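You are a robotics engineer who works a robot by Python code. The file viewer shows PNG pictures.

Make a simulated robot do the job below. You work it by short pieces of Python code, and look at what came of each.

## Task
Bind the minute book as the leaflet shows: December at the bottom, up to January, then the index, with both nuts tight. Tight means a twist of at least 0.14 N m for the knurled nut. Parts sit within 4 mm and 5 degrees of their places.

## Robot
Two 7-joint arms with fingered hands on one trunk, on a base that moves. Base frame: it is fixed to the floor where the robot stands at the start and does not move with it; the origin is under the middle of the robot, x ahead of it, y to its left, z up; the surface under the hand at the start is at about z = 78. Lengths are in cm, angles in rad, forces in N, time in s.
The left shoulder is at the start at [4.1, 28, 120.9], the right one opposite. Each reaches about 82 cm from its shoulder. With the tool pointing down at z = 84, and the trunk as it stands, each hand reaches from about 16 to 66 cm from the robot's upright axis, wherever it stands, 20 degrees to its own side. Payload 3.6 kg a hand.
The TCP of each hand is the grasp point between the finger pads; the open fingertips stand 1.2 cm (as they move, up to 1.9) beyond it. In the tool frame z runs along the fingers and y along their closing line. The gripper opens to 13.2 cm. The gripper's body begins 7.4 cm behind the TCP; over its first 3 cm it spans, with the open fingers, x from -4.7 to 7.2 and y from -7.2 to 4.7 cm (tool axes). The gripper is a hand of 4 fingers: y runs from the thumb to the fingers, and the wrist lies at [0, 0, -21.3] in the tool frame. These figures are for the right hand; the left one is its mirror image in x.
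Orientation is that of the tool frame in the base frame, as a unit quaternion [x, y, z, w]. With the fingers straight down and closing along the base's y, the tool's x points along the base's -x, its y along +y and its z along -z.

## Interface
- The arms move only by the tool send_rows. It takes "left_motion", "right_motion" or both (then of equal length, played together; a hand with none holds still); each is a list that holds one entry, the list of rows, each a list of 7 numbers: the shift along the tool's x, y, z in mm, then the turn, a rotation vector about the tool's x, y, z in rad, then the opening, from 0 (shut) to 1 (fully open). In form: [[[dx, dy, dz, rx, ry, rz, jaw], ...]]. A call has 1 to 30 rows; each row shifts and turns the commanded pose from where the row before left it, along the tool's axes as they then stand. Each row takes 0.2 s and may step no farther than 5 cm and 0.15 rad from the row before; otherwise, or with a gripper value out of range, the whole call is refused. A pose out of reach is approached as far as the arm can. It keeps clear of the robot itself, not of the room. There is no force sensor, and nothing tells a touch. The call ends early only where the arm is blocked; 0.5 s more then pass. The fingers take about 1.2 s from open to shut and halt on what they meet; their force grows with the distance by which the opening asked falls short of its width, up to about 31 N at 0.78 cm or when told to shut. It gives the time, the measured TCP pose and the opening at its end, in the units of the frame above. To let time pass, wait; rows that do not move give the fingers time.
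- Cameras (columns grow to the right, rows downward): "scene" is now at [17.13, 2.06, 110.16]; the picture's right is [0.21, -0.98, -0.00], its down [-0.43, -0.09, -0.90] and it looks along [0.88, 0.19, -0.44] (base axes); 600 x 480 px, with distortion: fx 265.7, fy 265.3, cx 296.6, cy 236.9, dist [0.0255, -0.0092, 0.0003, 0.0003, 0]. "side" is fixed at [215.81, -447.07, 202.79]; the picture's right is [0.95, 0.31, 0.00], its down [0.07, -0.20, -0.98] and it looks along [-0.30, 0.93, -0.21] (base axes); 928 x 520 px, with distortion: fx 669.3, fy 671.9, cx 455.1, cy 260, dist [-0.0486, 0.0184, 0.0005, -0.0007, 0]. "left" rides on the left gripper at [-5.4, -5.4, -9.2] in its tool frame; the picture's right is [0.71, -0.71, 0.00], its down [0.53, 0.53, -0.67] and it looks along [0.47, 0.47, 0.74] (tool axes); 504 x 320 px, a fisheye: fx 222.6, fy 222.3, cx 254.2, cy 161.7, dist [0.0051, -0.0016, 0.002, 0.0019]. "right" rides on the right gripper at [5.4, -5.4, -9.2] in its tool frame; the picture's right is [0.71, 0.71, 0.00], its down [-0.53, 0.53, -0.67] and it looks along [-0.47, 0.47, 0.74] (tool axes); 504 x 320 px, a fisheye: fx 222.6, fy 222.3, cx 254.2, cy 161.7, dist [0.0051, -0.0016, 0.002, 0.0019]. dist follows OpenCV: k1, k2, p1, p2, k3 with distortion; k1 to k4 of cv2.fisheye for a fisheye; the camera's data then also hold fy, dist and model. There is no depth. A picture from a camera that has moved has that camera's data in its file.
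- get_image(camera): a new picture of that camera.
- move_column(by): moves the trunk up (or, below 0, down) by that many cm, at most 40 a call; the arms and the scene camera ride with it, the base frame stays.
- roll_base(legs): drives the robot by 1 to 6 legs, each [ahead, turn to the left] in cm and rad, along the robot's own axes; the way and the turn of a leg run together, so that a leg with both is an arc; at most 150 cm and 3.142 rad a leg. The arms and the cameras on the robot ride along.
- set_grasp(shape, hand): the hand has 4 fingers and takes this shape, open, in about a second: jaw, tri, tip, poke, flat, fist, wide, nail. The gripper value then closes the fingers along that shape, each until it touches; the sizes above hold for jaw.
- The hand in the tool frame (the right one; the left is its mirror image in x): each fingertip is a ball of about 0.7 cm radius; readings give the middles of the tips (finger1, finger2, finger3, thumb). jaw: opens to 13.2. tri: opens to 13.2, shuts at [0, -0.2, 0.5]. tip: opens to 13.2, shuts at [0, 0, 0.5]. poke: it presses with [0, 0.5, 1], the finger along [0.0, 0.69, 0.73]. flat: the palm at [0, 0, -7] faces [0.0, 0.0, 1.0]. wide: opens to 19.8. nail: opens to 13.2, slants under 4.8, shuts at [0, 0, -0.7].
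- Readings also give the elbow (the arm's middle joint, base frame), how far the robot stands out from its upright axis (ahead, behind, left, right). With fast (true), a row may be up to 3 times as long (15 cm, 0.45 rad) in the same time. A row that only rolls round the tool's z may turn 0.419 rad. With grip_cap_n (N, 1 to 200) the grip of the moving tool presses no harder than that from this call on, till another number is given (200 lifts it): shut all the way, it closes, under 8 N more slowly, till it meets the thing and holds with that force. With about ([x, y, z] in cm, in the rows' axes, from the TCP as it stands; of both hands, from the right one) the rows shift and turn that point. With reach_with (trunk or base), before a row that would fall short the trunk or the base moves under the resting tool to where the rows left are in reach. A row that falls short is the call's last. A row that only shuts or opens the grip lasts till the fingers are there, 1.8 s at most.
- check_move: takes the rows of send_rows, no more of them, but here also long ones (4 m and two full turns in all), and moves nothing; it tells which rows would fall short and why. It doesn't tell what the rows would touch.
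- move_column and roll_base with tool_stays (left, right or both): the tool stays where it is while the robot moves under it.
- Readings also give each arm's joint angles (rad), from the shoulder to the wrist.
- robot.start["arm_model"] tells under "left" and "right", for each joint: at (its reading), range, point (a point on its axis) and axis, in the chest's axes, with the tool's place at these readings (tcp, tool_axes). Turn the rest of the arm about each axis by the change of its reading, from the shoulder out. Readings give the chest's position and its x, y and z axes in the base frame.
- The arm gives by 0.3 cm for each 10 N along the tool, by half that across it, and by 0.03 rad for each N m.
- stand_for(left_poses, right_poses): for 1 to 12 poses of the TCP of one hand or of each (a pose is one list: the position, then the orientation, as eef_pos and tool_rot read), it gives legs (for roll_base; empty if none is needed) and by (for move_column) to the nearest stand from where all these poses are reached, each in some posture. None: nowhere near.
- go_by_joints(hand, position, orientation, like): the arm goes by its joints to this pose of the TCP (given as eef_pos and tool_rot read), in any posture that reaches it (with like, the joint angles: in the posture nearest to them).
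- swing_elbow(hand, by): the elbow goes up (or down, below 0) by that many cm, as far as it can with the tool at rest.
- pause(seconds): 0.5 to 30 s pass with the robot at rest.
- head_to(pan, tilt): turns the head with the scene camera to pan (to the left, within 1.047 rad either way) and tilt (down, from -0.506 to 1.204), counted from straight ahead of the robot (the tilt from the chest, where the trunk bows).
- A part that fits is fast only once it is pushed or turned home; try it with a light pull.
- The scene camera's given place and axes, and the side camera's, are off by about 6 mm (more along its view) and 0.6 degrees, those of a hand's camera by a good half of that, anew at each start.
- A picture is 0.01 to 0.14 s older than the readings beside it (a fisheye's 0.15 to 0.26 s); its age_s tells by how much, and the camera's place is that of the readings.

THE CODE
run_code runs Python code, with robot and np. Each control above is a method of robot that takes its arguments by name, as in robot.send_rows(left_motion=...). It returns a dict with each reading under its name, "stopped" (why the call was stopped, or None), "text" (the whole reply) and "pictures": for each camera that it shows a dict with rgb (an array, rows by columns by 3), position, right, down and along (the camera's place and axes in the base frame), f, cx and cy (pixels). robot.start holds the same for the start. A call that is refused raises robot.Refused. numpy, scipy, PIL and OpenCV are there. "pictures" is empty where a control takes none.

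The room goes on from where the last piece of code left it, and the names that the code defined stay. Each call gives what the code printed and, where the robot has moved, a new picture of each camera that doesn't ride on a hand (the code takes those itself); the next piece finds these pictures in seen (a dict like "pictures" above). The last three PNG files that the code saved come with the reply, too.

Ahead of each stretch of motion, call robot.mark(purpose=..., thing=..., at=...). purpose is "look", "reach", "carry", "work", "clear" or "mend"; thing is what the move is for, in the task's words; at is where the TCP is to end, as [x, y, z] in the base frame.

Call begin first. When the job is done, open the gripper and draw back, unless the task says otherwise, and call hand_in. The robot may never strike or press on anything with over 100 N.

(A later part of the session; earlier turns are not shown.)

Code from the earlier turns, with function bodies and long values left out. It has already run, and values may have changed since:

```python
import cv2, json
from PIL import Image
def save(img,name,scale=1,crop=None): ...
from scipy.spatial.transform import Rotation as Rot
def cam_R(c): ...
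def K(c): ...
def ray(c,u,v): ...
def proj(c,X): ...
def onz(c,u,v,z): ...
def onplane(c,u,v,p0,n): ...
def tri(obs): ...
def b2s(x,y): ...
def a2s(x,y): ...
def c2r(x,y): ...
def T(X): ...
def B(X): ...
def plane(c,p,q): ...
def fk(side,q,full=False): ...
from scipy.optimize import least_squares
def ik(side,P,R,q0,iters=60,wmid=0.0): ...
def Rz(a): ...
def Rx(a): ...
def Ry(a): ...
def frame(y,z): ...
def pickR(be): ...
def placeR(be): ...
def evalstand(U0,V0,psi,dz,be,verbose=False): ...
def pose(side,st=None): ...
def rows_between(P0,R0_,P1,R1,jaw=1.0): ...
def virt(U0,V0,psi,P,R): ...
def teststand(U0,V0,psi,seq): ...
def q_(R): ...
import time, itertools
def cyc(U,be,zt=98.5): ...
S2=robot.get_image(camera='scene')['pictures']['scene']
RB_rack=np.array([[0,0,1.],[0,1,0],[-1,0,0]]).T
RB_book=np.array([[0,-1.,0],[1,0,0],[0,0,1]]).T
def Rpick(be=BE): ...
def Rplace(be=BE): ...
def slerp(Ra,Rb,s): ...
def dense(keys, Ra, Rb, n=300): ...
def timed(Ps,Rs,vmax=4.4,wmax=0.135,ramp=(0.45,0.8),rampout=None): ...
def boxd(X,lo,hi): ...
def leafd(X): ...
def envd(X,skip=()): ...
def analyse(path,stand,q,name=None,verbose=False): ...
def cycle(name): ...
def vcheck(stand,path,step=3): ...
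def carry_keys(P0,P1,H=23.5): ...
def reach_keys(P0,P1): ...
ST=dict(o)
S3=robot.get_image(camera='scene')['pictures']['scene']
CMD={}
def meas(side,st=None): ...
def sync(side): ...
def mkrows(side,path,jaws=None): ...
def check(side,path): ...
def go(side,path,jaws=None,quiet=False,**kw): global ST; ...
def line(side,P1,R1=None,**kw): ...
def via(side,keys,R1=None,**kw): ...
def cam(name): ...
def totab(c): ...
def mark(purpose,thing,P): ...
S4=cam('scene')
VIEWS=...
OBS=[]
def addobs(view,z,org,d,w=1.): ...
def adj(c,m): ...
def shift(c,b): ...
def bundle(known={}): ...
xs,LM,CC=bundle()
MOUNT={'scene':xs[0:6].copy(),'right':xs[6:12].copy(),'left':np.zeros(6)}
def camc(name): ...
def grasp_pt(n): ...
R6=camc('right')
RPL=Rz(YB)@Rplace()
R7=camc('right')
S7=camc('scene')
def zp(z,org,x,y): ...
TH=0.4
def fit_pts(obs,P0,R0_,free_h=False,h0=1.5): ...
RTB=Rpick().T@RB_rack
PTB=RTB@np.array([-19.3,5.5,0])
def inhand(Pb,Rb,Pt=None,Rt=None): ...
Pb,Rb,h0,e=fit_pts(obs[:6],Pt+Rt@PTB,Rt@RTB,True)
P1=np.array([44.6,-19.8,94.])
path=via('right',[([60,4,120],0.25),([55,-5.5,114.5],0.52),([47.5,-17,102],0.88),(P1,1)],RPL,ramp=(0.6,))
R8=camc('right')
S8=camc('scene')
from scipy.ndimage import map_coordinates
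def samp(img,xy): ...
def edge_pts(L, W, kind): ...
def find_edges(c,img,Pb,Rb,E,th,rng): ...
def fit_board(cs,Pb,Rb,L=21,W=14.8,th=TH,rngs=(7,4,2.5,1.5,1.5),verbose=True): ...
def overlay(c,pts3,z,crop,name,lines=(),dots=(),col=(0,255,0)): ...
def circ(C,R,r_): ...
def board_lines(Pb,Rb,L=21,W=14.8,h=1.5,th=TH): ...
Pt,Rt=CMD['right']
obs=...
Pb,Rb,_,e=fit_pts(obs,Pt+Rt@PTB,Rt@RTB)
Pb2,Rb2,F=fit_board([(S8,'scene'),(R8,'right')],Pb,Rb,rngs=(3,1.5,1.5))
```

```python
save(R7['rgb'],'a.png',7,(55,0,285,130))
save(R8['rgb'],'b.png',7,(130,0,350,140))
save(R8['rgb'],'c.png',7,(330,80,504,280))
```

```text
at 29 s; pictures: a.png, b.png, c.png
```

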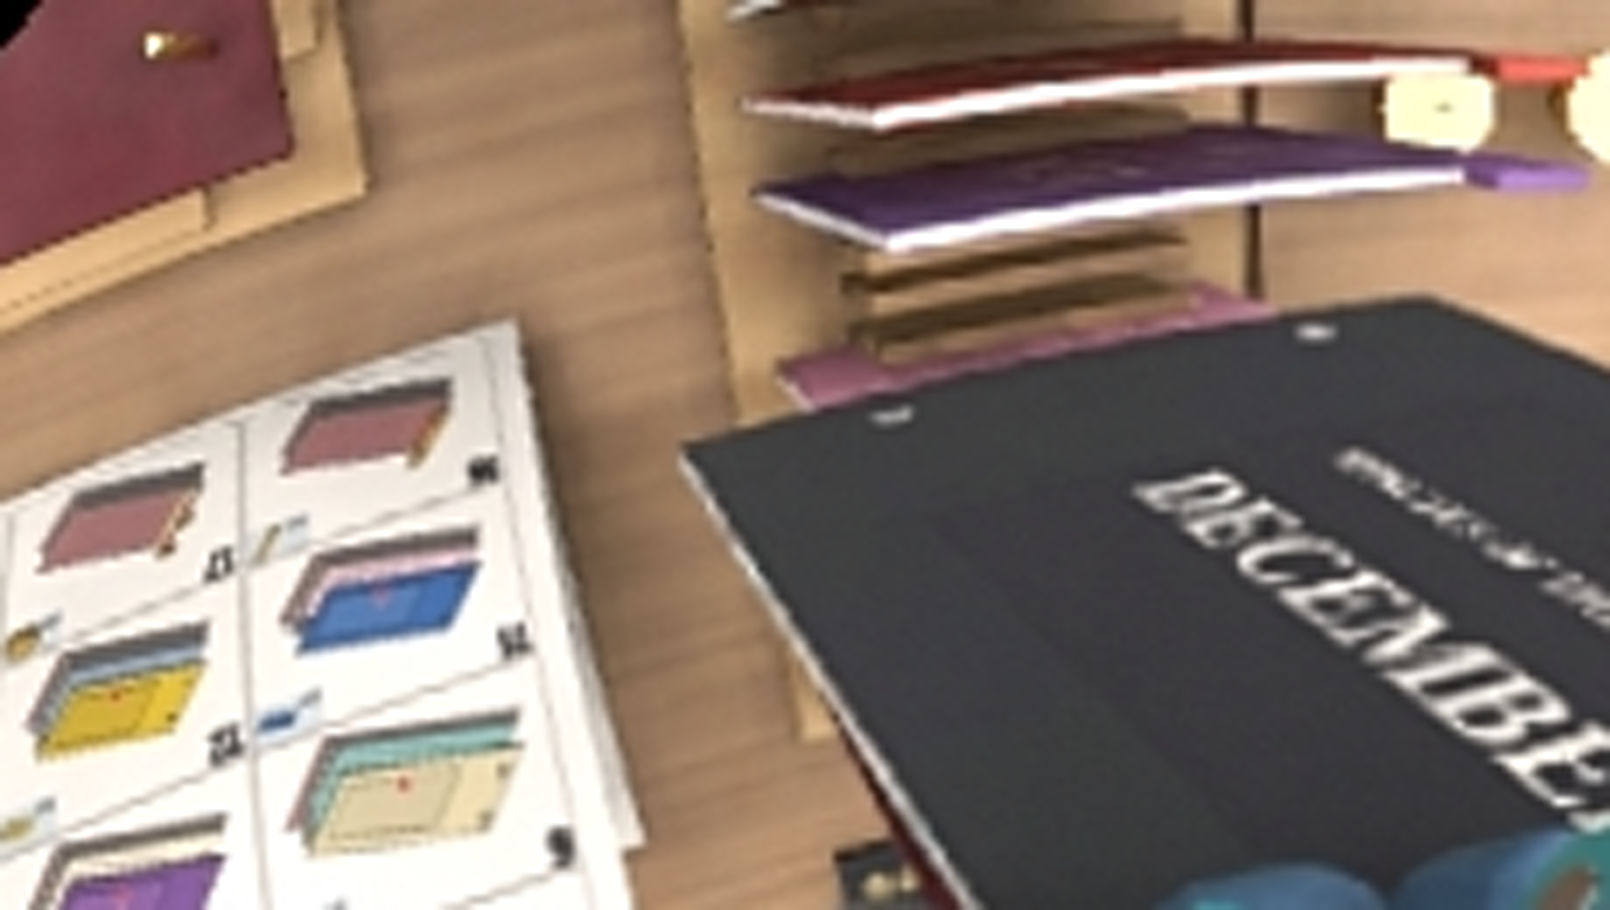

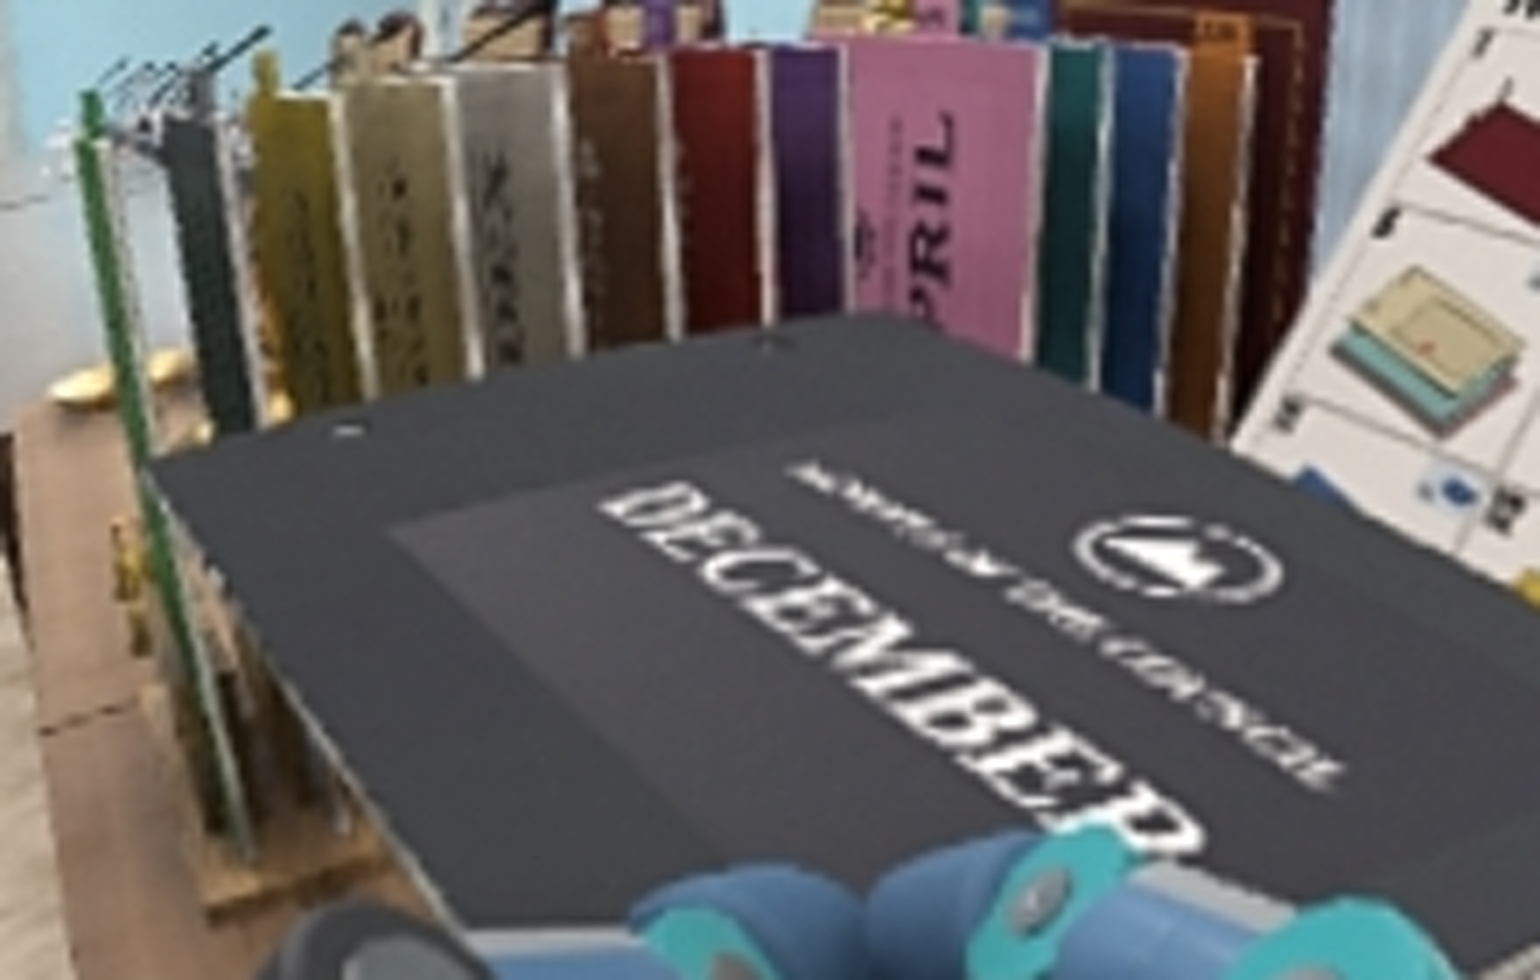

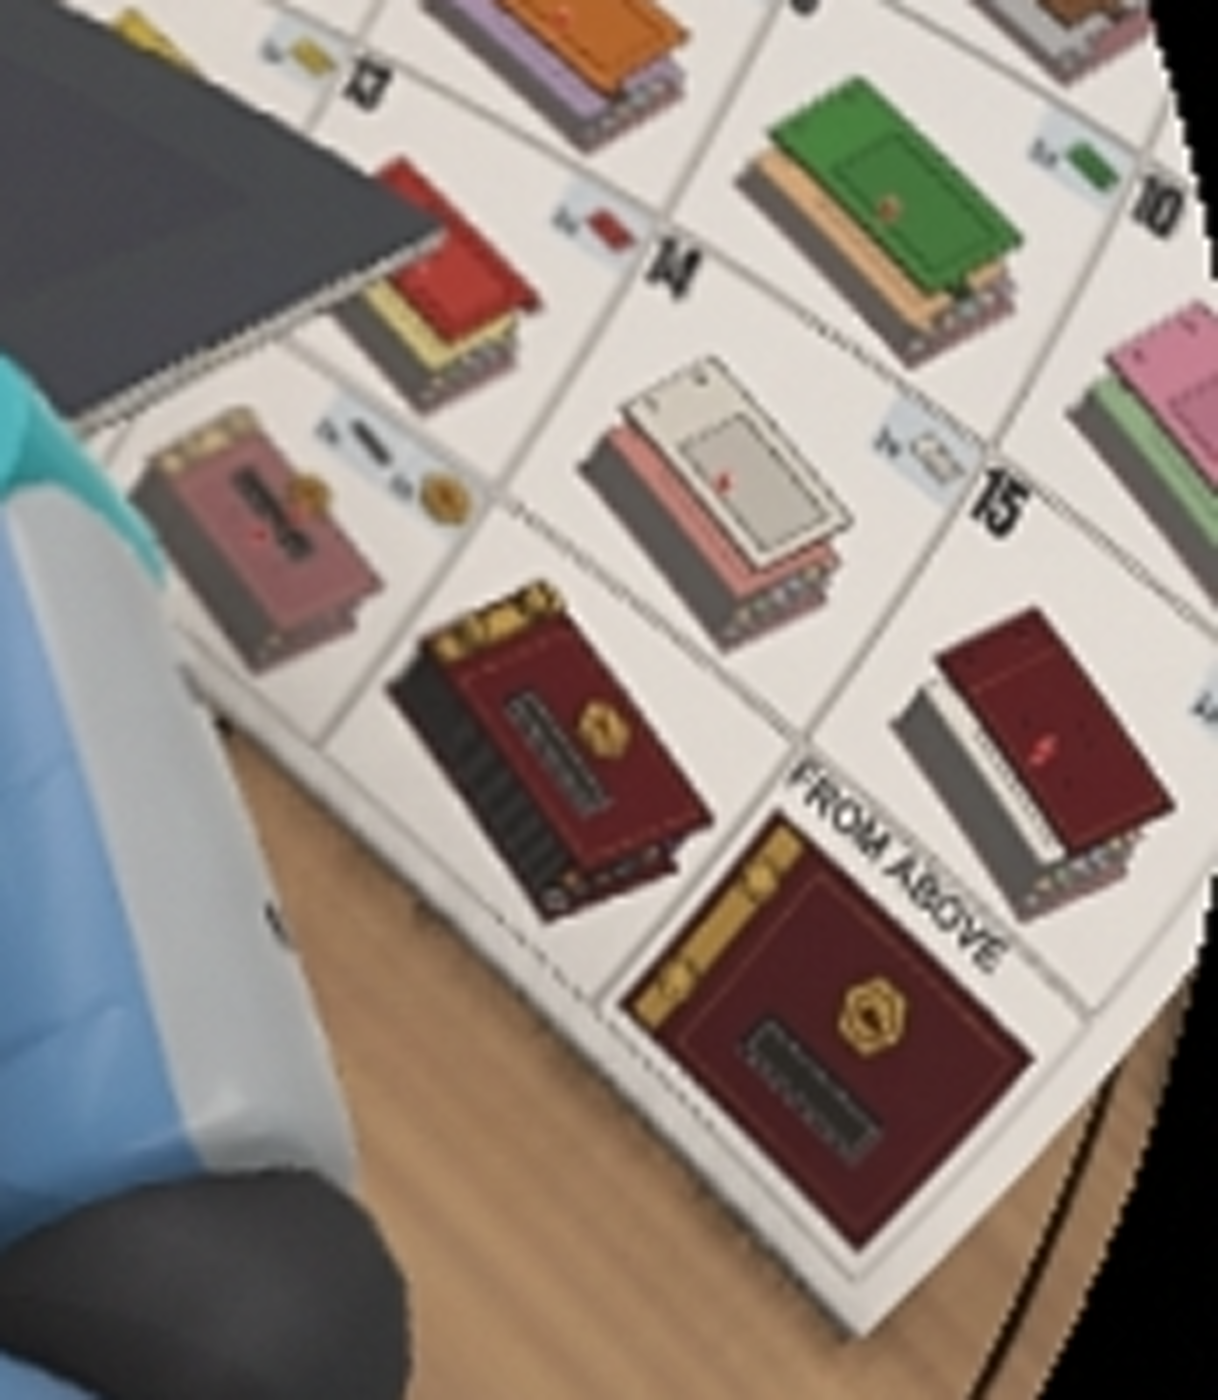

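```python
def unadj(c,m):
    c=dict(c); R=cam_R(c)@Rot.from_rotvec(m[3:]).as_matrix().T
    c['position']=c['position']-R@m[:3]; c['right'],c['down'],c['along']=R.T; return c
for n,c,k in(('R7',R7,'right'),('R8',R8,'right'),('S7',S7,'scene'),('S8',S8,'scene'),('R6',R6,'right')): VIEWS[n]=(unadj(c,MOUNT[k]),k,1)
VIEWS['S2']=(totab(S2),'scene',0)
addobs('R7',7,(55,0),dict(p2t=(152,44),p2b=(208,46),cBL=(293,152),jBL=(366,192),TR_JAN=(878,118),TR_JUL=(891,242),BR_JAN=(745,103),BR_JUL=(755,192),BR_APR=(778,373)))
addobs('R7',7,(55,0),{'B7:BR':(681,447),'B7:BL':(1420,294),'B7:h1':(893,416),'B7:h2':(1316,332)})
addobs('R7',3,(0,0),{'B7:TL':(1186,340),'B7:TR':(711,566)},0.7)
addobs('S7',5,(50,0),{'B7:BR':(835,702),'B7:BL':(240,778),'B7:h1':(691,663),'B7:h2':(359,705)})
addobs('S7',6,(270,245),dict(cFL=(304,732),cFR=(1188,503),cBL=(135,220),cBR=(827,87),p1b=(329,559),p1t=(350,367),p2b=(232,305),p2t=(240,121),hf=(1229,174),hn=(1431,384),jFL=(248,853),jFR=(1299,565),jBL=(62,199),jBR=(841,53)))
addobs('R8',7,(130,0),dict(TR_MAY=(104,141),TR_FEB=(333,97),TR_AUG=(444,81),TR_INDEX=(556,66),TR_OCT=(661,57),TR_JAN=(757,50),TR_JUL=(845,46),TR_APR=(1042,46),TR_SEP=(1108,48),TR_MAR=(1182,53)),0.7)
addobs('R8',7,(130,0),{'B8:BR':(147,463),'B8:BL':(895,311),'B8:h1':(348,432),'B8:h2':(772,344)})
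addobs('R8',7,(330,80),{'B8:TL':(446,229),'faTL':(779,811),'faTR':(1035,1058),'faBR':(860,1252),'faBL':(620,1002)})
addobs('S8',7,(285,185),{'B8:BR':(390,754),'B8:BL':(63,204),'B8:TL':(945,66),'B8:h1':(381,569),'B8:h2':(193,286),'p1t':(301,847),'p2t':(173,559),'p1b':(276,1070),'p2b':(163,775),'cFR':(1279,1003),'cBL':(53,678)})
addobs('S2',7,(190,220),dict(faTL=(1200,770),faTR=(1410,752),faBR=(1447,917),faBL=(1228,942),p2t=(331,1071),cBR=(1190,1135),jBR=(1228,1098)))
addobs('R0',7,(50,70),dict(faTL=(333,312),faTR=(155,218),faBR=(238,95),faBL=(410,180)))
addobs('S0',5,(260,120),dict(faTL=(826,614),faTR=(1000,615),faBR=(1005,730),faBL=(831,728)))
addobs('R6',3,(0,0),dict(TR_JAN=(670,173),TR_JUL=(684,372),BR_JAN=(467,69),BR_JUL=(477,139)),0.6)
OBS=[o_ for o_ in OBS if not(o_[0]=='R0' and o_[1]=='TR_FEB')]
def bmodel(k,d): return np.array({'BR':[0,-d[1]/2,0],'BL':[0,d[1]/2,0],'TR':[d[0],-d[1]/2,0],'TL':[d[0],d[1]/2,0],'h1':[d[2],-d[3]/2,0],'h2':[d[2],d[3]/2,0]}[k])
RIG={'B7':(np.array([65.,15.9,102.5]),RB_rack),'B8':(Pb,Rb)}
def bundle():
    cnt={}
    for o_ in OBS: cnt[o_[1]]=cnt.get(o_[1],0)+1
    keys=[k for k in cnt if cnt[k]>1 and ':' not in k]; vs=list(VIEWS); rg=list(RIG)
    X0=np.array([tri([(VIEWS[v][0],u,w) for v,k2,u,w,_ in OBS if k2==k])[0] for k in keys])
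    nv=len(vs); i0=15+6*nv; i1=i0+4+6*len(rg)
    def cams(x):
        out={}
        for i,v in enumerate(vs):
            c,kind,st=VIEWS[v]
            c=adj(c,x[0:6] if kind=='scene' else x[6:12]); c=adj(c,x[15+6*i:21+6*i])
            if st==0: c=shift(c,x[12:15])
            out[v]=c
        return out
    def pts(x):
        X=dict(zip(keys,x[i1:].reshape(-1,3))); d=np.array([21,14.8,1.5,8])+x[i0:i0+4]
        for i,g in enumerate(rg):
            y=x[i0+4+6*i:i0+10+6*i]; R=RIG[g][1]@Rot.from_rotvec(y[3:]).as_matrix()
            for k in('BR','BL','TR','TL','h1','h2'): X[g+':'+k]=RIG[g][0]+y[:3]+R@bmodel(k,d)
        return X
    byv={v:[o_ for o_ in OBS if o_[0]==v and (o_[1] in keys or ':' in o_[1])] for v in vs}
    def res(x):
        C=cams(x); X=pts(x); r_=[]
        for v in vs:
            ob=byv[v]
            if ob: r_.append(((proj(C[v],[X[o_[1]] for o_ in ob])-[o_[2:4] for o_ in ob])*np.array([o_[4] for o_ in ob])[:,None]/0.3).ravel())
        r_+= [x[0:3]/0.45,x[3:6]/0.008,x[6:9]/0.25,x[9:12]/0.005,x[12:15]/[0.2,0.2,0.003],(x[15:i0].reshape(-1,6)/[.04,.04,.04,.001,.001,.001]).ravel(),x[i0:i0+4]/[.1,.1,.05,.03]]
        r_+= [(X['p1t']-X['p1b'])[:2]/0.04,(X['p2t']-X['p2b'])[:2]/0.04,[(X['p1t'][2]-X['p2t'][2])/0.03,(np.linalg.norm(X['p1t']-X['p2t'])-8)/0.03],np.diff([X[k][2] for k in('cFL','cFR','cBL','cBR','p1b','p2b')])/0.04]
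        return np.concatenate(r_)
    s=least_squares(res,np.r_[np.zeros(i1),X0.ravel()],loss='soft_l1')
    X=pts(s.x); C=cams(s.x)
    cov=np.sqrt(np.diag(np.linalg.inv(s.jac.T@s.jac)))
    print('scene',s.x[:3],s.x[3:6]*1000,'+-',cov[:3],cov[3:6]*1000,'\nright',s.x[6:9],s.x[9:12]*1000,'+-',cov[6:9],cov[9:12]*1000,'\nbase',s.x[12:14],s.x[14]*1000,'dims',s.x[i0:i0+4])
    e=[(v,k,np.round(proj(C[v],X[k])[0]-[u,w],1)) for v,k,u,w,_ in OBS if k in X]
    print('rms',np.sqrt(np.mean([x[2]**2 for x in e])),[x for x in e if np.abs(x[2]).max()>0.7])
    print({v:(s.x[15+6*i:18+6*i].round(2).tolist(),(s.x[18+6*i:21+6*i]*1000).round(1).tolist()) for i,v in enumerate(vs)})
    return s.x,X,C
xs,LM,CC=bundle()
for k,v in LM.items(): print(k,v,end='; ')
```

```text
scene [ 0.03  0.03 -0.39] [-3.8   1.15 -0.21] +- [0.08 0.06 0.07] [1.64 1.43 1.28] 
right [0.08 0.05 0.09] [-3.97  2.61  4.05] +- [0.06 0.06 0.09] [1.58 1.32 1.73] 
base [0.02 0.09] -0.7931299419181119 dims [-0.04 -0.08 -0.05  0.  ]
rms 0.46141972570026324 [('S0', 'jBL', array([ 0.9, -0.2])), ('R0', 'p2t', array([-0.2,  1. ])), ('R4', 'TR_JUL', array([-0.1, -2. ])), ('S0', 'TR_INDEX', array([-0.8,  0.3])), ('R7', 'TR_JUL', array([-0.1,  2.6])), ('R7', 'BR_APR', array([-0.1, -1.6])), ('R7', 'B7:BL', array([0.9, 0.3])), ('R8', 'TR_JAN', array([ 0.8, -0.1])), ('R8', 'TR_JUL', array([1.4, 0. ])), ('R8', 'TR_APR', array([-1.3,  0.1])), ('R8', 'B8:BR', array([-0.9,  0. ])), ('R8', 'B8:BL', array([-1.5,  0. ])), ('S8', 'B8:TL', array([-0.1,  1.2])), ('R6', 'TR_JAN', array([-0.5, -2.9])), ('R6', 'TR_JUL', array([0.2, 5.8])), ('R6', 'BR_JAN', array([ 0.8, -0.4]))]
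{'S0': ([-0.01, 0.0, -0.0], [0.3, 0.3, -0.2]), 'S1': ([-0.0, -0.01, 0.0], [0.6, 0.2, -0.4]), 'S3': ([0.01, 0.01, -0.03], [-0.9, -0.5, 1.1]), 'R0': ([-0.01, -0.0, -0.01], [1.0, -0.8, -0.3]), 'R3': ([0.02, 0.03, 0.0], [-0.3, 0.2, 0.1]), 'R4': ([-0.02, -0.01, 0.05], [-0.4, -0.2, -0.4]), 'R7': ([0.0, 0.04, 0.03], [-1.5, 0.6, -0.5]), 'R8': ([0.01, -0.01, -0.0], [0.3, -0.1, 1.0]), 'S7': ([-0.0, -0.0, 0.01], [-0.3, 0.0, -0.5]), 'S8': ([0.0, -0.01, 0.01], [-0.0, 0.1, 0.8]), 'R6': ([-0.01, -0.03, -0.13], [0.3, 0.3, 0.4]), 'S2': ([-0.0, 0.01, -0.0], [0.1, -0.2, -0.3])}
cFL [42.31  0.15 79.43]; cFR [ 42.02 -23.09  79.46]; cBL [57.96 -0.04 79.46]; cBR [ 57.72 -23.35  79.47]; p1b [46.12 -1.78 79.52]; p1t [46.12 -1.79 86.9 ]; p2t [54.1  -1.84 86.88]; hf [ 51.45 -33.35  79.04]; hn [ 43.56 -32.56  79.  ]; jFL [40.47  2.06 78.82]; jFR [ 40.12 -24.94  78.91]; jBL [59.87  1.79 78.92]; jBR [ 59.5  -25.19  78.98]; p2b [54.12 -1.84 79.55]; TR_OCT [ 57.16  13.17 100.06]; TR_JAN [ 60.13  13.2  100.03]; TR_JUL [ 62.94  13.17 100.03]; TR_APR [ 68.89  13.1  100.  ]; TR_SEP [71.76 13.08 99.99]; TR_MAR [ 74.64  13.07 100.  ]; TR_MAY [ 42.71  13.31 100.05]; TR_NOV [45.65 13.28 99.98]; TR_FEB [ 48.45  13.25 100.06]; TR_AUG [ 51.32  13.21 100.08]; TR_INDEX [ 54.28  13.19 100.05]; TR_DEC [ 65.86  13.15 100.07]; TR_COVER [ 80.55  12.5  102.28]; TL_AUG [51.59 28.06 99.95]; TL_INDEX [ 54.53  28.03 100.01]; TL_OCT [ 57.37  27.97 100.05]; TL_APR [68.99 27.94 99.98]; TL_COVER [ 80.81  28.28 102.29]; TL_MAY [42.89 28.17 99.99]; TL_NOV [ 45.82  28.12 100.02]; BR_JAN [60.16 13.3  79.08]; BR_JUL [63.05 13.2  79.09]; BR_DEC [65.79 13.18 79.25]; BR_APR [68.67 13.13 79.22]; faTL [ 67.85 -28.22  83.74]; faTR [ 67.66 -35.39  83.79]; faBR [ 65.23 -35.4   79.59]; faBL [ 65.2  -28.14  79.69]; B7:BR [ 64.83   8.59 103.02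]; B7:BL [ 64.92  23.28 102.22]; B7:TR [ 65.9    9.74 123.93]; B7:TL [ 65.99  24.43 123.12]; B7:h1 [ 64.92  12.02 104.28]; B7:h2 [ 64.97  20.01 103.84]; B8:BR [41.56 -0.74 95.05]; B8:BL [56.26 -0.02 95.02]; B8:TR [ 42.59 -21.66  94.24]; B8:TL [ 57.28 -20.94  94.2 ]; B8:h1 [44.98 -2.02 94.99]; B8:h2 [52.98 -1.63 94.97];
at 29 s; pictures: none, as the robot has not moved
```

```python
OBS=[o_ for o_ in OBS if not(o_[0] in('R6','R7','R8') and o_[1][3:] in('JUL','APR')) and o_[0]!='R6']; del VIEWS['R6']
xs,LM,CC=bundle()
MOUNT['scene']=xs[0:6].copy(); MOUNT['right']=xs[6:12].copy()
print([LM[k] for k in('p1t','p2t','p1b','p2b','B8:h1','B8:h2')])
POST=np.array([LM['p1t'],LM['p2t']]); ZTOP=POST[:,2].mean(); PM=POST.mean(0)
YB=np.arctan2(*(POST[1]-POST[0])[[1,0]]); print('yaw',YB)
def edge_pts(L,W,kind):
    E=[]
    for p in np.linspace(-W/2+0.5,W/2-0.5,28): E.append((0,p,-1,0))
    for t in np.linspace(0.6,L-(6.0 if kind=='right' else 4.5),28): E.append((t,-W/2,0,-1))
    for t in np.linspace(0.6,L-0.6,30): E.append((t,W/2,0,1))
    for p in np.linspace(1.0,W/2-0.4,12): 
        if not (TABP is not None and abs(p-TABP)<2.0): E.append((L,p,1,0))
    return np.array(E)
TABP=-5.6
BL_,BW_,BH_=21+xs[15+6*len(VIEWS)],14.8+xs[16+6*len(VIEWS)],1.5+xs[17+6*len(VIEWS)]
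print(BL_,BW_,BH_)
S8=adj(VIEWS['S8'][0],MOUNT['scene']); R8=adj(VIEWS['R8'][0],MOUNT['right'])
Pb,Rb,F=fit_board([(S8,'scene'),(R8,'right')],Pb,Rb,L=BL_,W=BW_,rngs=(3,1.5,1.5)); inhand(Pb,Rb)
print([Pb+Rb@[BH_,s,TH/2] for s in(-4,4)])
def tool_for(Pb,Rb,Hm,Rbt,h=None):
    # tool pose that puts the holes' midpoint (mid-thickness) at Hm with board axes Rbt
    h=BH_ if h is None else h
    Pt,Rt=CMD['right']; D=Rbt@Rb.T
    return np.array(Hm)+D@(Pt-(Pb+Rb@[h,0,0])),D@Rt
RBT=Rz(YB)@RB_book
P1,R1=tool_for(Pb,Rb,[PM[0],PM[1],ZTOP+0.7],RBT); print(P1)
go('right',line('right',P1,R1))
R9=camc('right'); S9=camc('scene')
Pb,Rb,F=fit_board([(S9,'scene'),(R9,'right')],np.array([PM[0],PM[1],ZTOP+0.7])-RBT@[BH_,0,0],RBT,L=BL_,W=BW_,rngs=(3,1.5,1.5)); inhand(Pb,Rb)
print([Pb+Rb@[BH_,s,0]-p for s,p in zip((-4,4),POST)])
overlay(S9,POST,7,(280,215,500,365),'a.png',board_lines(Pb,Rb,BL_,BW_,BH_),[f[1] for f in F[0]])
overlay(R9,POST,6,(140,30,405,150),'b.png',board_lines(Pb,Rb,BL_,BW_,BH_),[f[1] for f in F[1]])
```

```text
scene [ 0.03  0.03 -0.4 ] [-3.87  1.03 -0.16] +- [0.08 0.07 0.07] [1.66 1.43 1.29] 
right [0.1  0.08 0.11] [-2.72  2.25  4.07] +- [0.06 0.06 0.09] [1.53 1.34 1.72] 
base [0.02 0.11] -0.9975131934672886 dims [-0.03 -0.09 -0.05  0.  ]
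rms 0.24374528653059602 [('S0', 'jBL', array([ 0.8, -0.2])), ('R0', 'p2t', array([-0.2,  0.9])), ('R7', 'B7:BL', array([0.9, 0.3])), ('R8', 'B8:BR', array([-0.8, -0. ])), ('R8', 'B8:BL', array([-1.5,  0. ])), ('S8', 'B8:TL', array([-0.1,  1.3]))]
{'S0': ([-0.01, 0.0, 0.0], [0.3, 0.3, -0.2]), 'S1': ([-0.0, -0.01, 0.0], [0.6, 0.2, -0.4]), 'S3': ([0.02, 0.01, -0.02], [-0.9, -0.5, 1.3]), 'R0': ([-0.01, -0.0, -0.02], [0.7, -0.6, -0.1]), 'R3': ([0.02, 0.02, -0.0], [-0.2, 0.2, 0.2]), 'R4': ([-0.03, -0.03, 0.01], [0.2, -0.3, -0.1]), 'R7': ([0.01, 0.02, 0.02], [-1.3, 1.3, -0.4]), 'R8': ([0.01, -0.01, -0.0], [0.2, -0.1, 0.7]), 'S7': ([-0.0, 0.0, 0.01], [-0.2, 0.0, -0.6]), 'S8': ([0.0, -0.01, 0.01], [-0.1, 0.1, 0.8]), 'S2': ([-0.0, 0.01, -0.0], [0.1, -0.2, -0.3])}
[array([46.1 , -1.77, 86.91]), array([54.08, -1.82, 86.89]), array([46.1 , -1.77, 79.54]), array([54.1 , -1.83, 79.57]), array([44.99, -2.02, 94.98]), array([52.98, -1.62, 94.96])]
yaw -0.00611363834439919
20.97050171602012 14.710634382012646 1.4489436371817794
edge pts [93, 94] median |res| 0.13 inliers 0.86
TCP in board [19.19 -5.54 -0.15] board rot vs nominal (about t,p,n) deg [-0.04  2.45  4.09]
[array([44.99, -1.99, 95.01]), array([52.98, -1.53, 95.01])]
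[ 44.56 -19.55  87.57]
t 29.8 rows 3 TCP [ 44.44 -19.52  87.61] err [-0.12  0.03  0.04] [6. 4. 0.] w 0.61 q [-0.78  0.28  0.3   1.7   2.35 -1.13  0.23] elbow [  9. -34. 104.] stopped None
edge pts [97, 94] median |res| 0.18 inliers 0.90
TCP in board [19.26 -5.6  -0.03] board rot vs nominal (about t,p,n) deg [0.05 2.34 3.95]
[array([0.06, 0.05, 0.78]), array([0.08, 0.05, 0.78])]
at 30 s; pictures: scene, side, a.png, b.png
```

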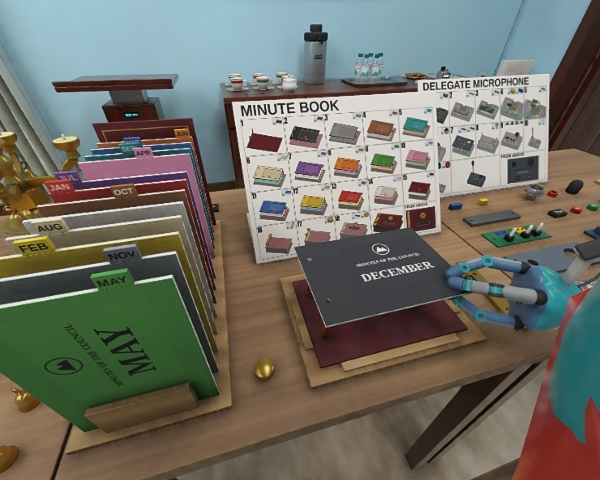

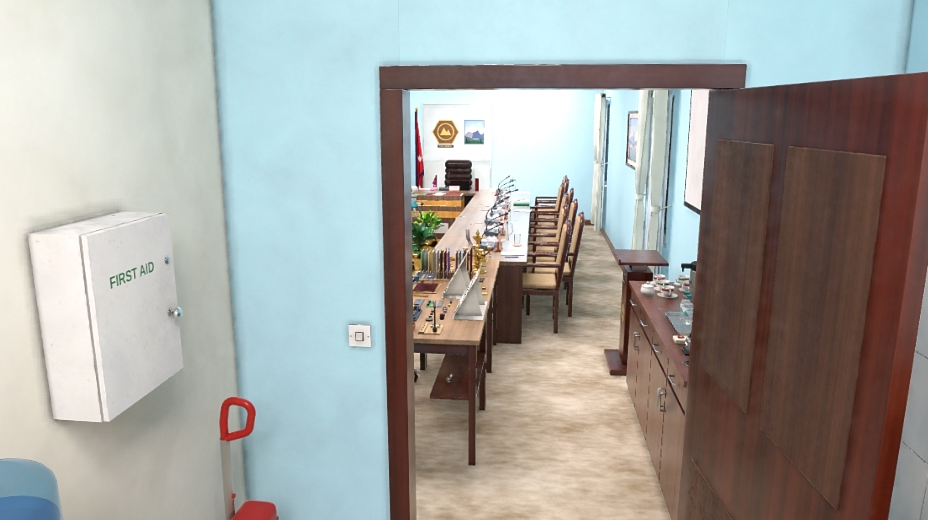

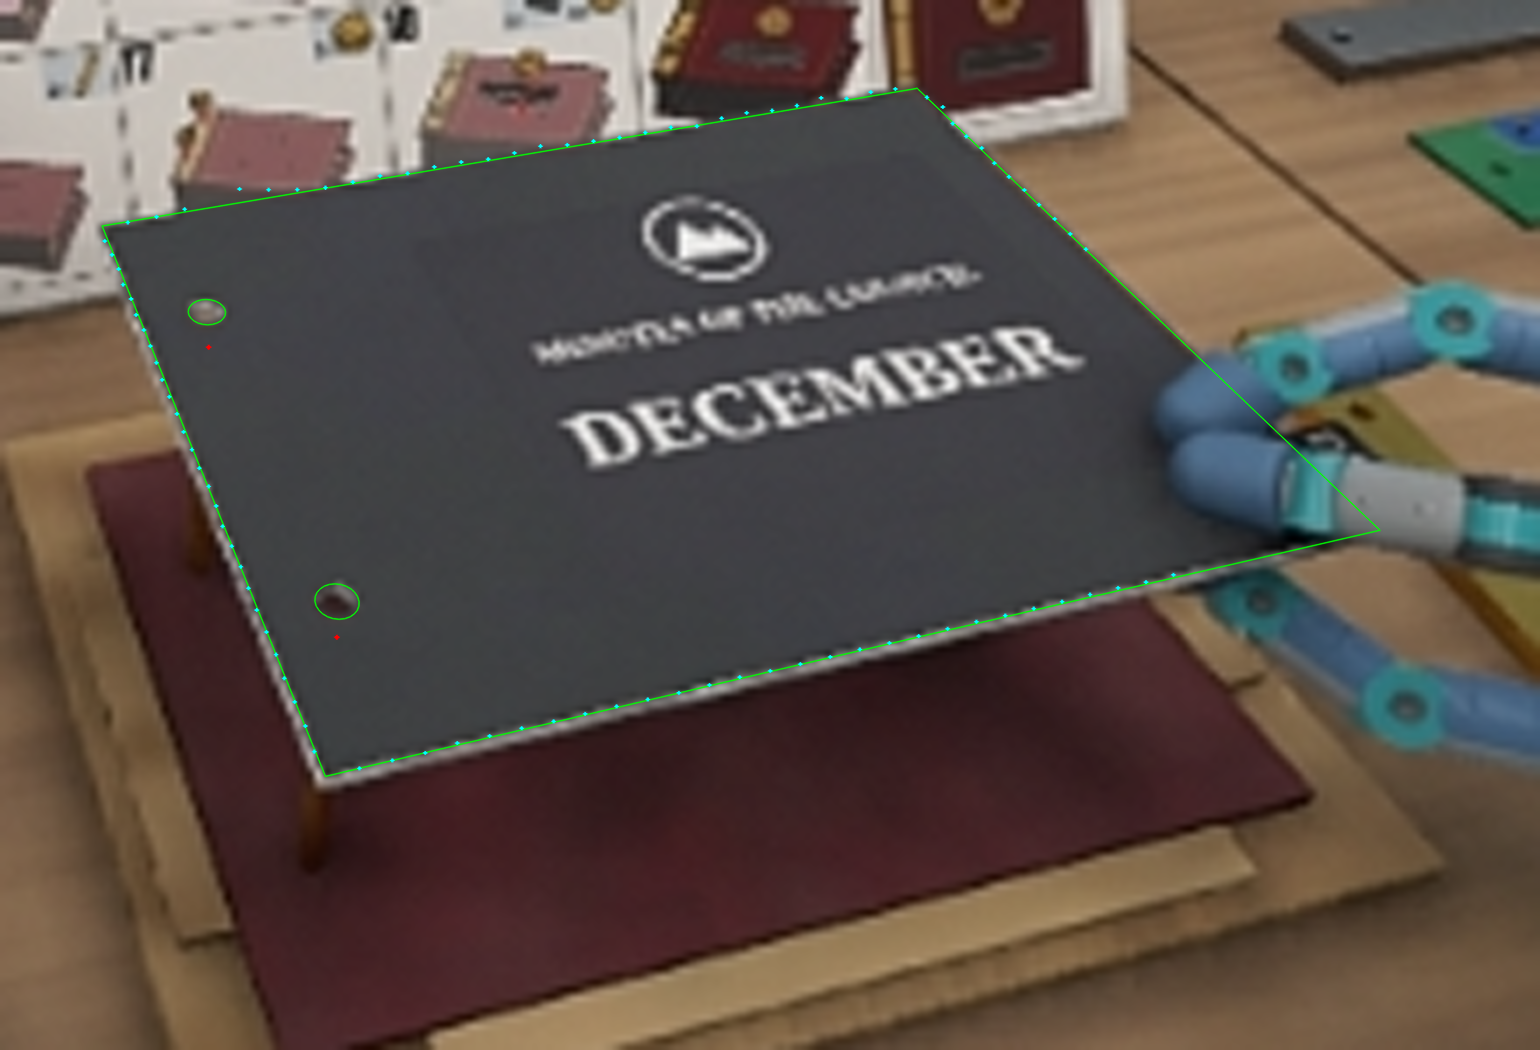

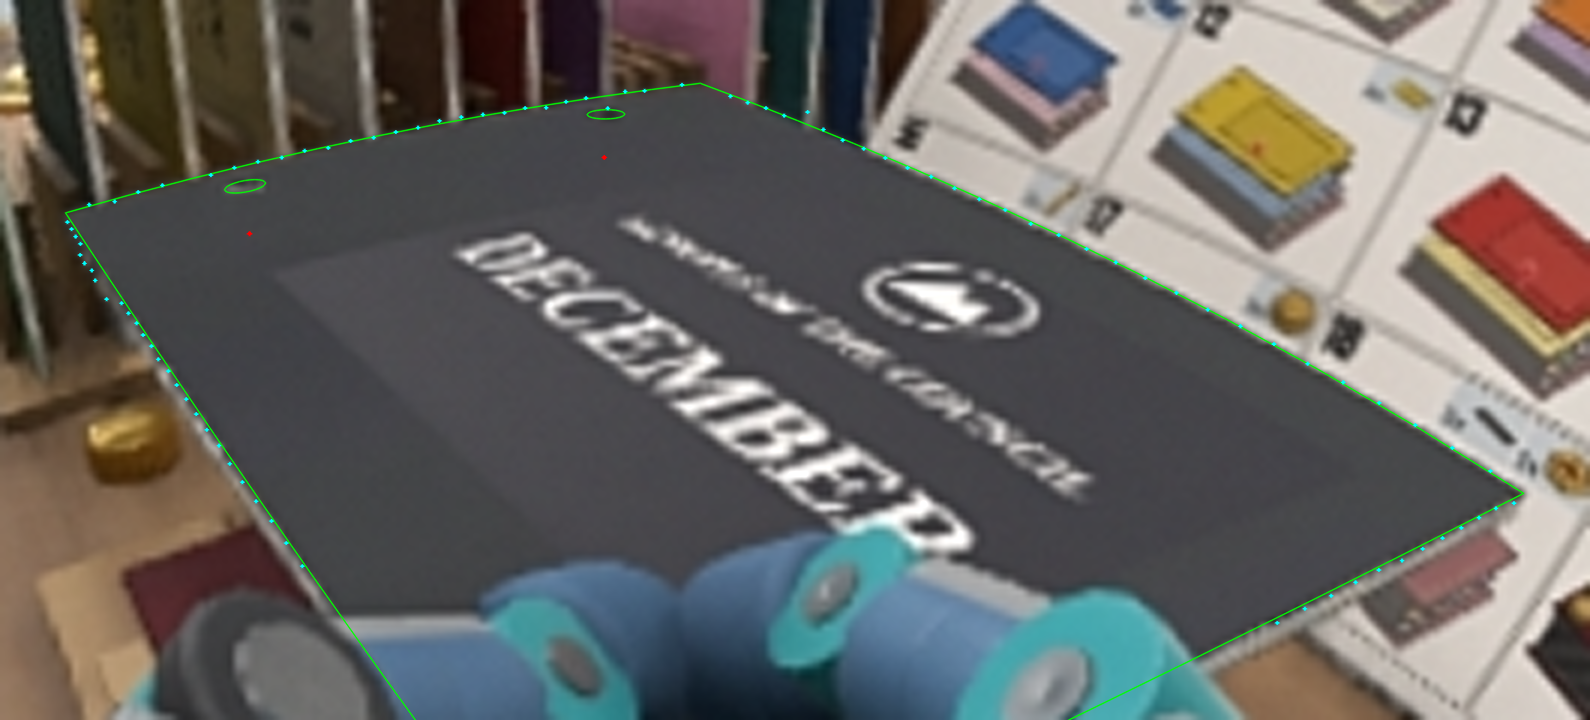

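```python
P1,R1=tool_for(Pb,Rb,[PM[0],PM[1],ZTOP+0.3],RBT)
go('right',[(P1,R1),(P1-[0,0,0.5],R1),(P1-[0,0,1.1],R1),(P1-[0,0,1.9],R1)])
R10=camc('right'); S10=camc('scene')
Pb,Rb,F=fit_board([(S10,'scene'),(R10,'right')],np.array([PM[0],PM[1],ZTOP-1.6])-RBT@[BH_,0,0],RBT,L=BL_,W=BW_,rngs=(6,3,1.5,1.5)); inhand(Pb,Rb)
print([Pb+Rb@[BH_,s,0]-p for s,p in zip((-4,4),POST)])
overlay(S10,POST,7,(280,215,500,365),'a.png')
overlay(R10,POST,6,(140,20,405,150),'b.png')
```

```text
t 31.1 rows 4 TCP [ 44.38 -19.54  85.18] err [-0.12  0.07 -0.05] [ 4. -2. -1.] w 0.6 q [-0.74  0.27  0.3   1.6   2.34 -1.18  0.18] elbow [ 10. -33. 103.] stopped None
edge pts [98, 64] median |res| 0.19 inliers 0.71
TCP in board [19.21 -5.75  0.11] board rot vs nominal (about t,p,n) deg [-0.2   2.51  4.13]
[array([ 0.1 , -0.01, -1.82]), array([ 0.12,  0.  , -1.78])]
at 31 s; pictures: scene, side, a.png, b.png
```

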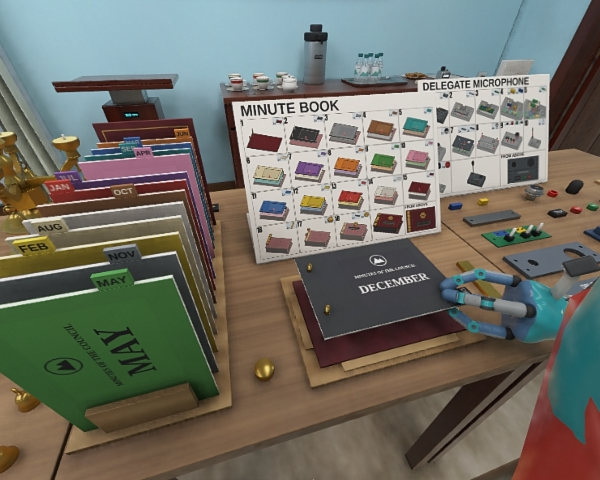

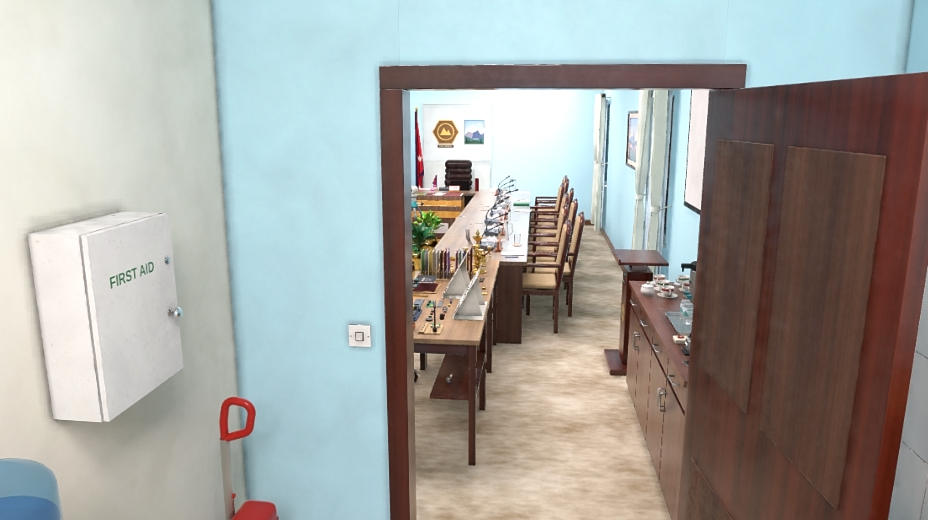

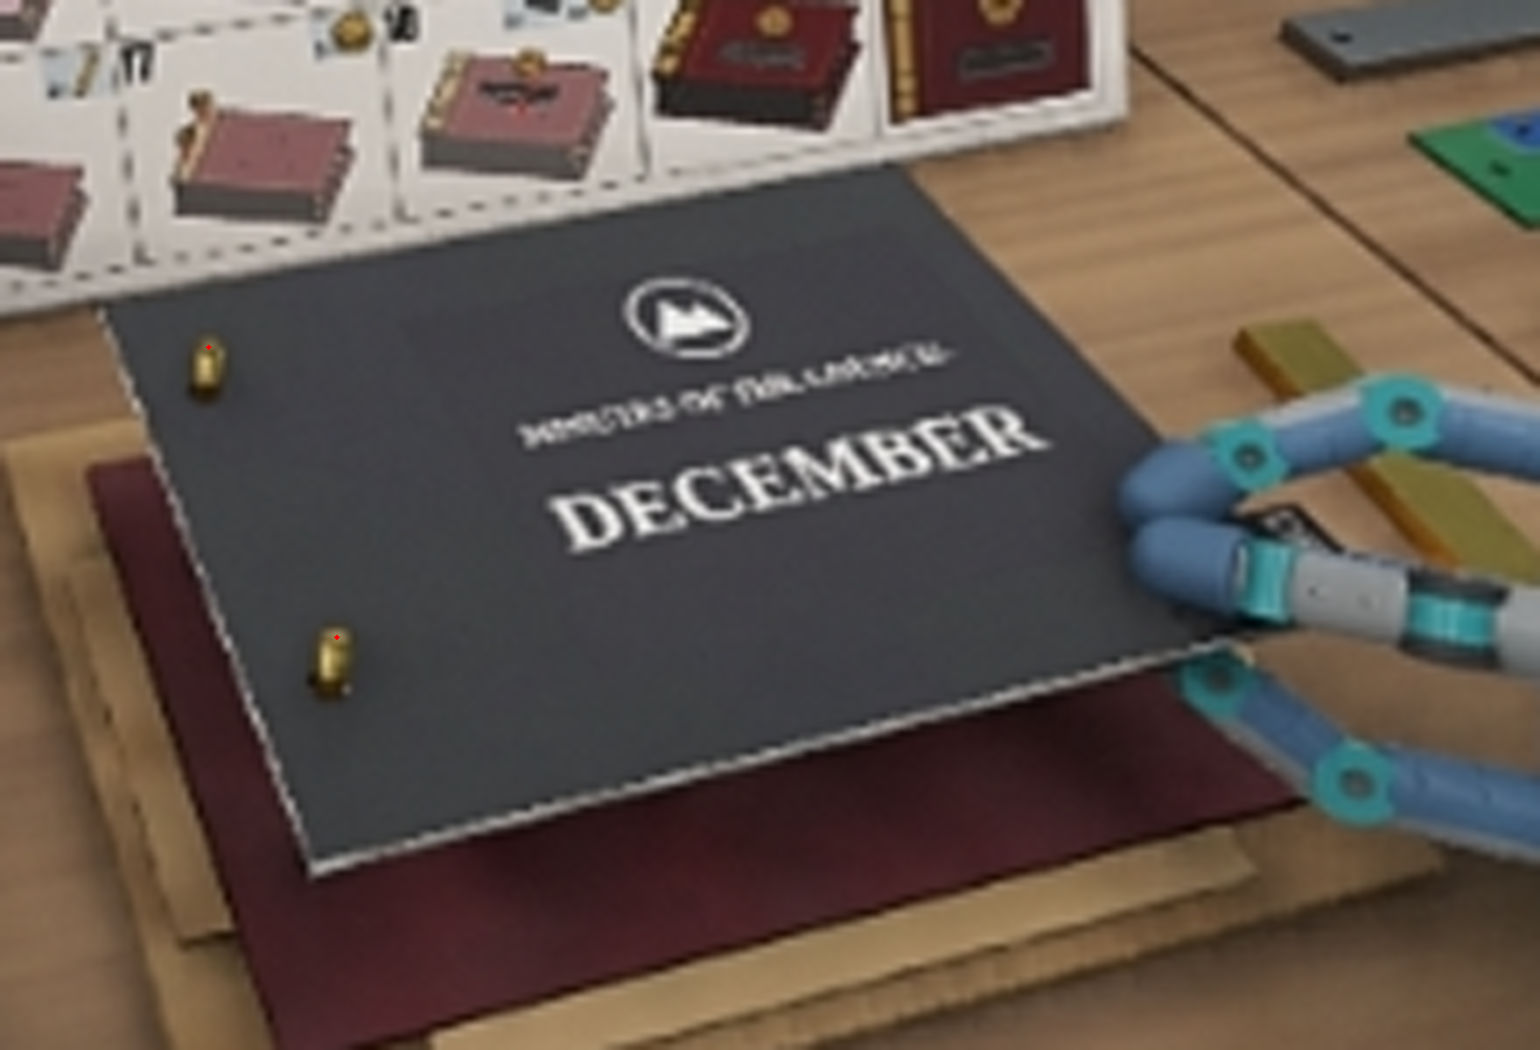

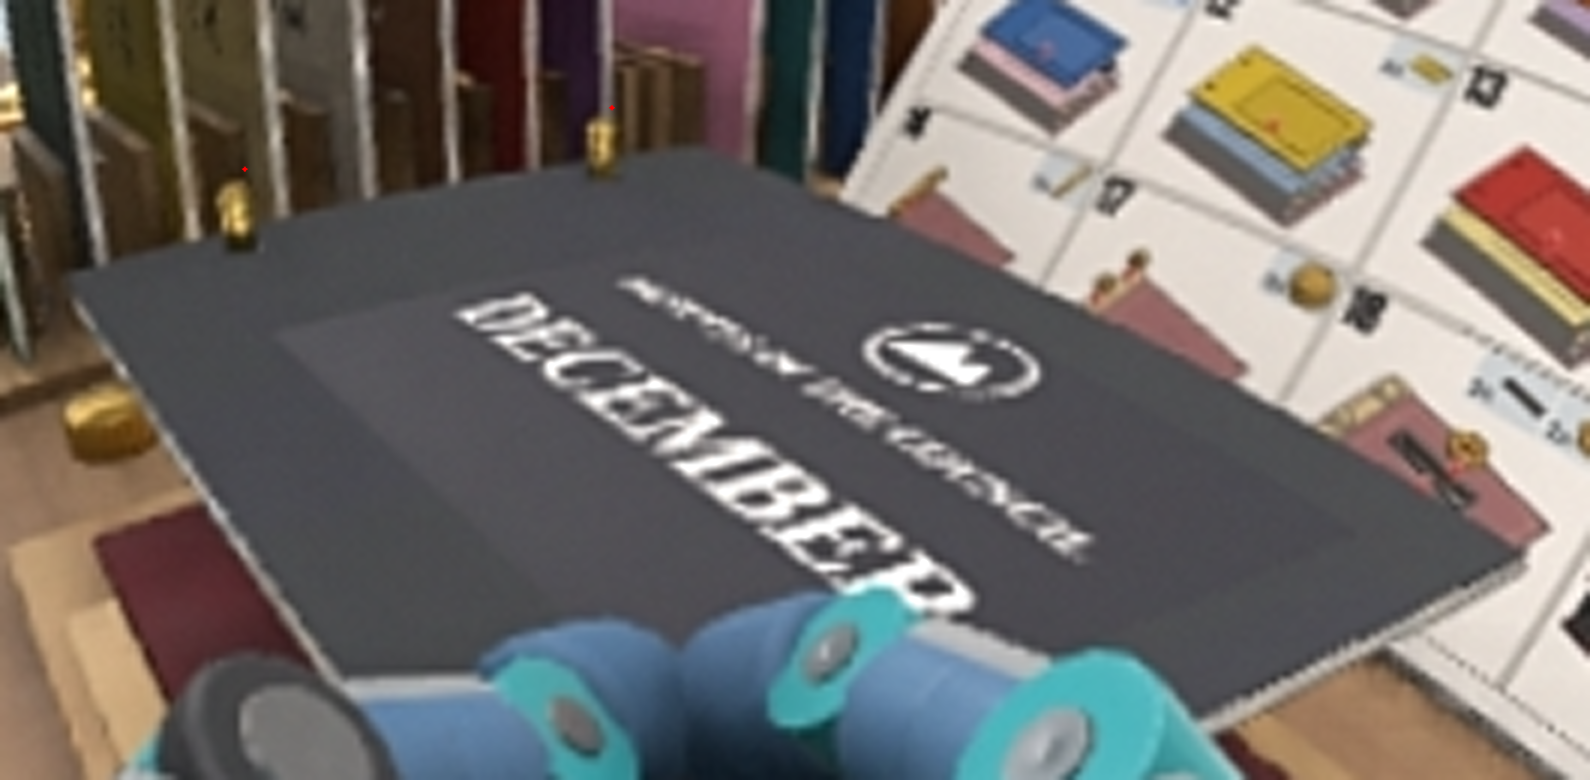

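```python
R10b=camc('right'); print(proj(R10b,POST),proj(R10,POST),R10b['position']-R10['position'])
overlay(R10b,POST,6,(140,20,405,150),'b.png')
ZC=79.55
def lay_path(Pl,Rl,zl,ztop,corner=3.05,h=None):
    # Pl,Rl: tool pose with the board level and the holes' midpoint at height zl; returns rows down to the stack
    Hm=np.array([PM[0],PM[1],zl]); ax=RBT[:,1]; arm=Pl-Hm; Lh=abs(arm@RBT[:,0])
    z1=ztop+0.42; th=np.arcsin((ztop+corner-z1-arm[2])/Lh)
    n=max(3,int(np.ceil((zl-z1)/1.3))); out=[]
    for i in range(1,n+1):
        f=np.sin(np.pi/2*i/n)**1.0 if False else i/n; f=f+0.25*f*(1-f)
        D=Rot.from_rotvec(-ax*th*f).as_matrix()
        out.append((np.array([PM[0],PM[1],zl+(z1-zl)*f])+D@arm,D@Rl))
    return out
Pl,Rl=CMD['right']
path=lay_path(Pl,Rl,ZTOP-1.6,ZC); print([p for p,_ in path])
go('right',path)
time.sleep(0.4)
S11=camc('scene'); save(S11['rgb'],'a.png',6,(280,230,560,400))
```

```text
[[180.31  47.69]
 [241.49  37.46]] [[180.31  47.69]
 [241.49  37.46]] [0. 0. 0.]
[array([ 44.5 , -19.59,  84.6 ]), array([ 44.5 , -19.56,  84.03]), array([ 44.5 , -19.52,  83.5 ]), array([ 44.5 , -19.47,  83.02]), array([ 44.5 , -19.41,  82.6 ])]
t 32.6 rows 5 TCP [ 44.58 -19.36  82.49] err [ 0.08  0.05 -0.11] [ 0. -1.  3.] w 0.61 q [-0.74  0.27  0.28  1.61  2.23 -1.08  0.14] elbow [ 10. -33. 103.] stopped None
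at 33 s; pictures: scene, side, b.png, a.png
```

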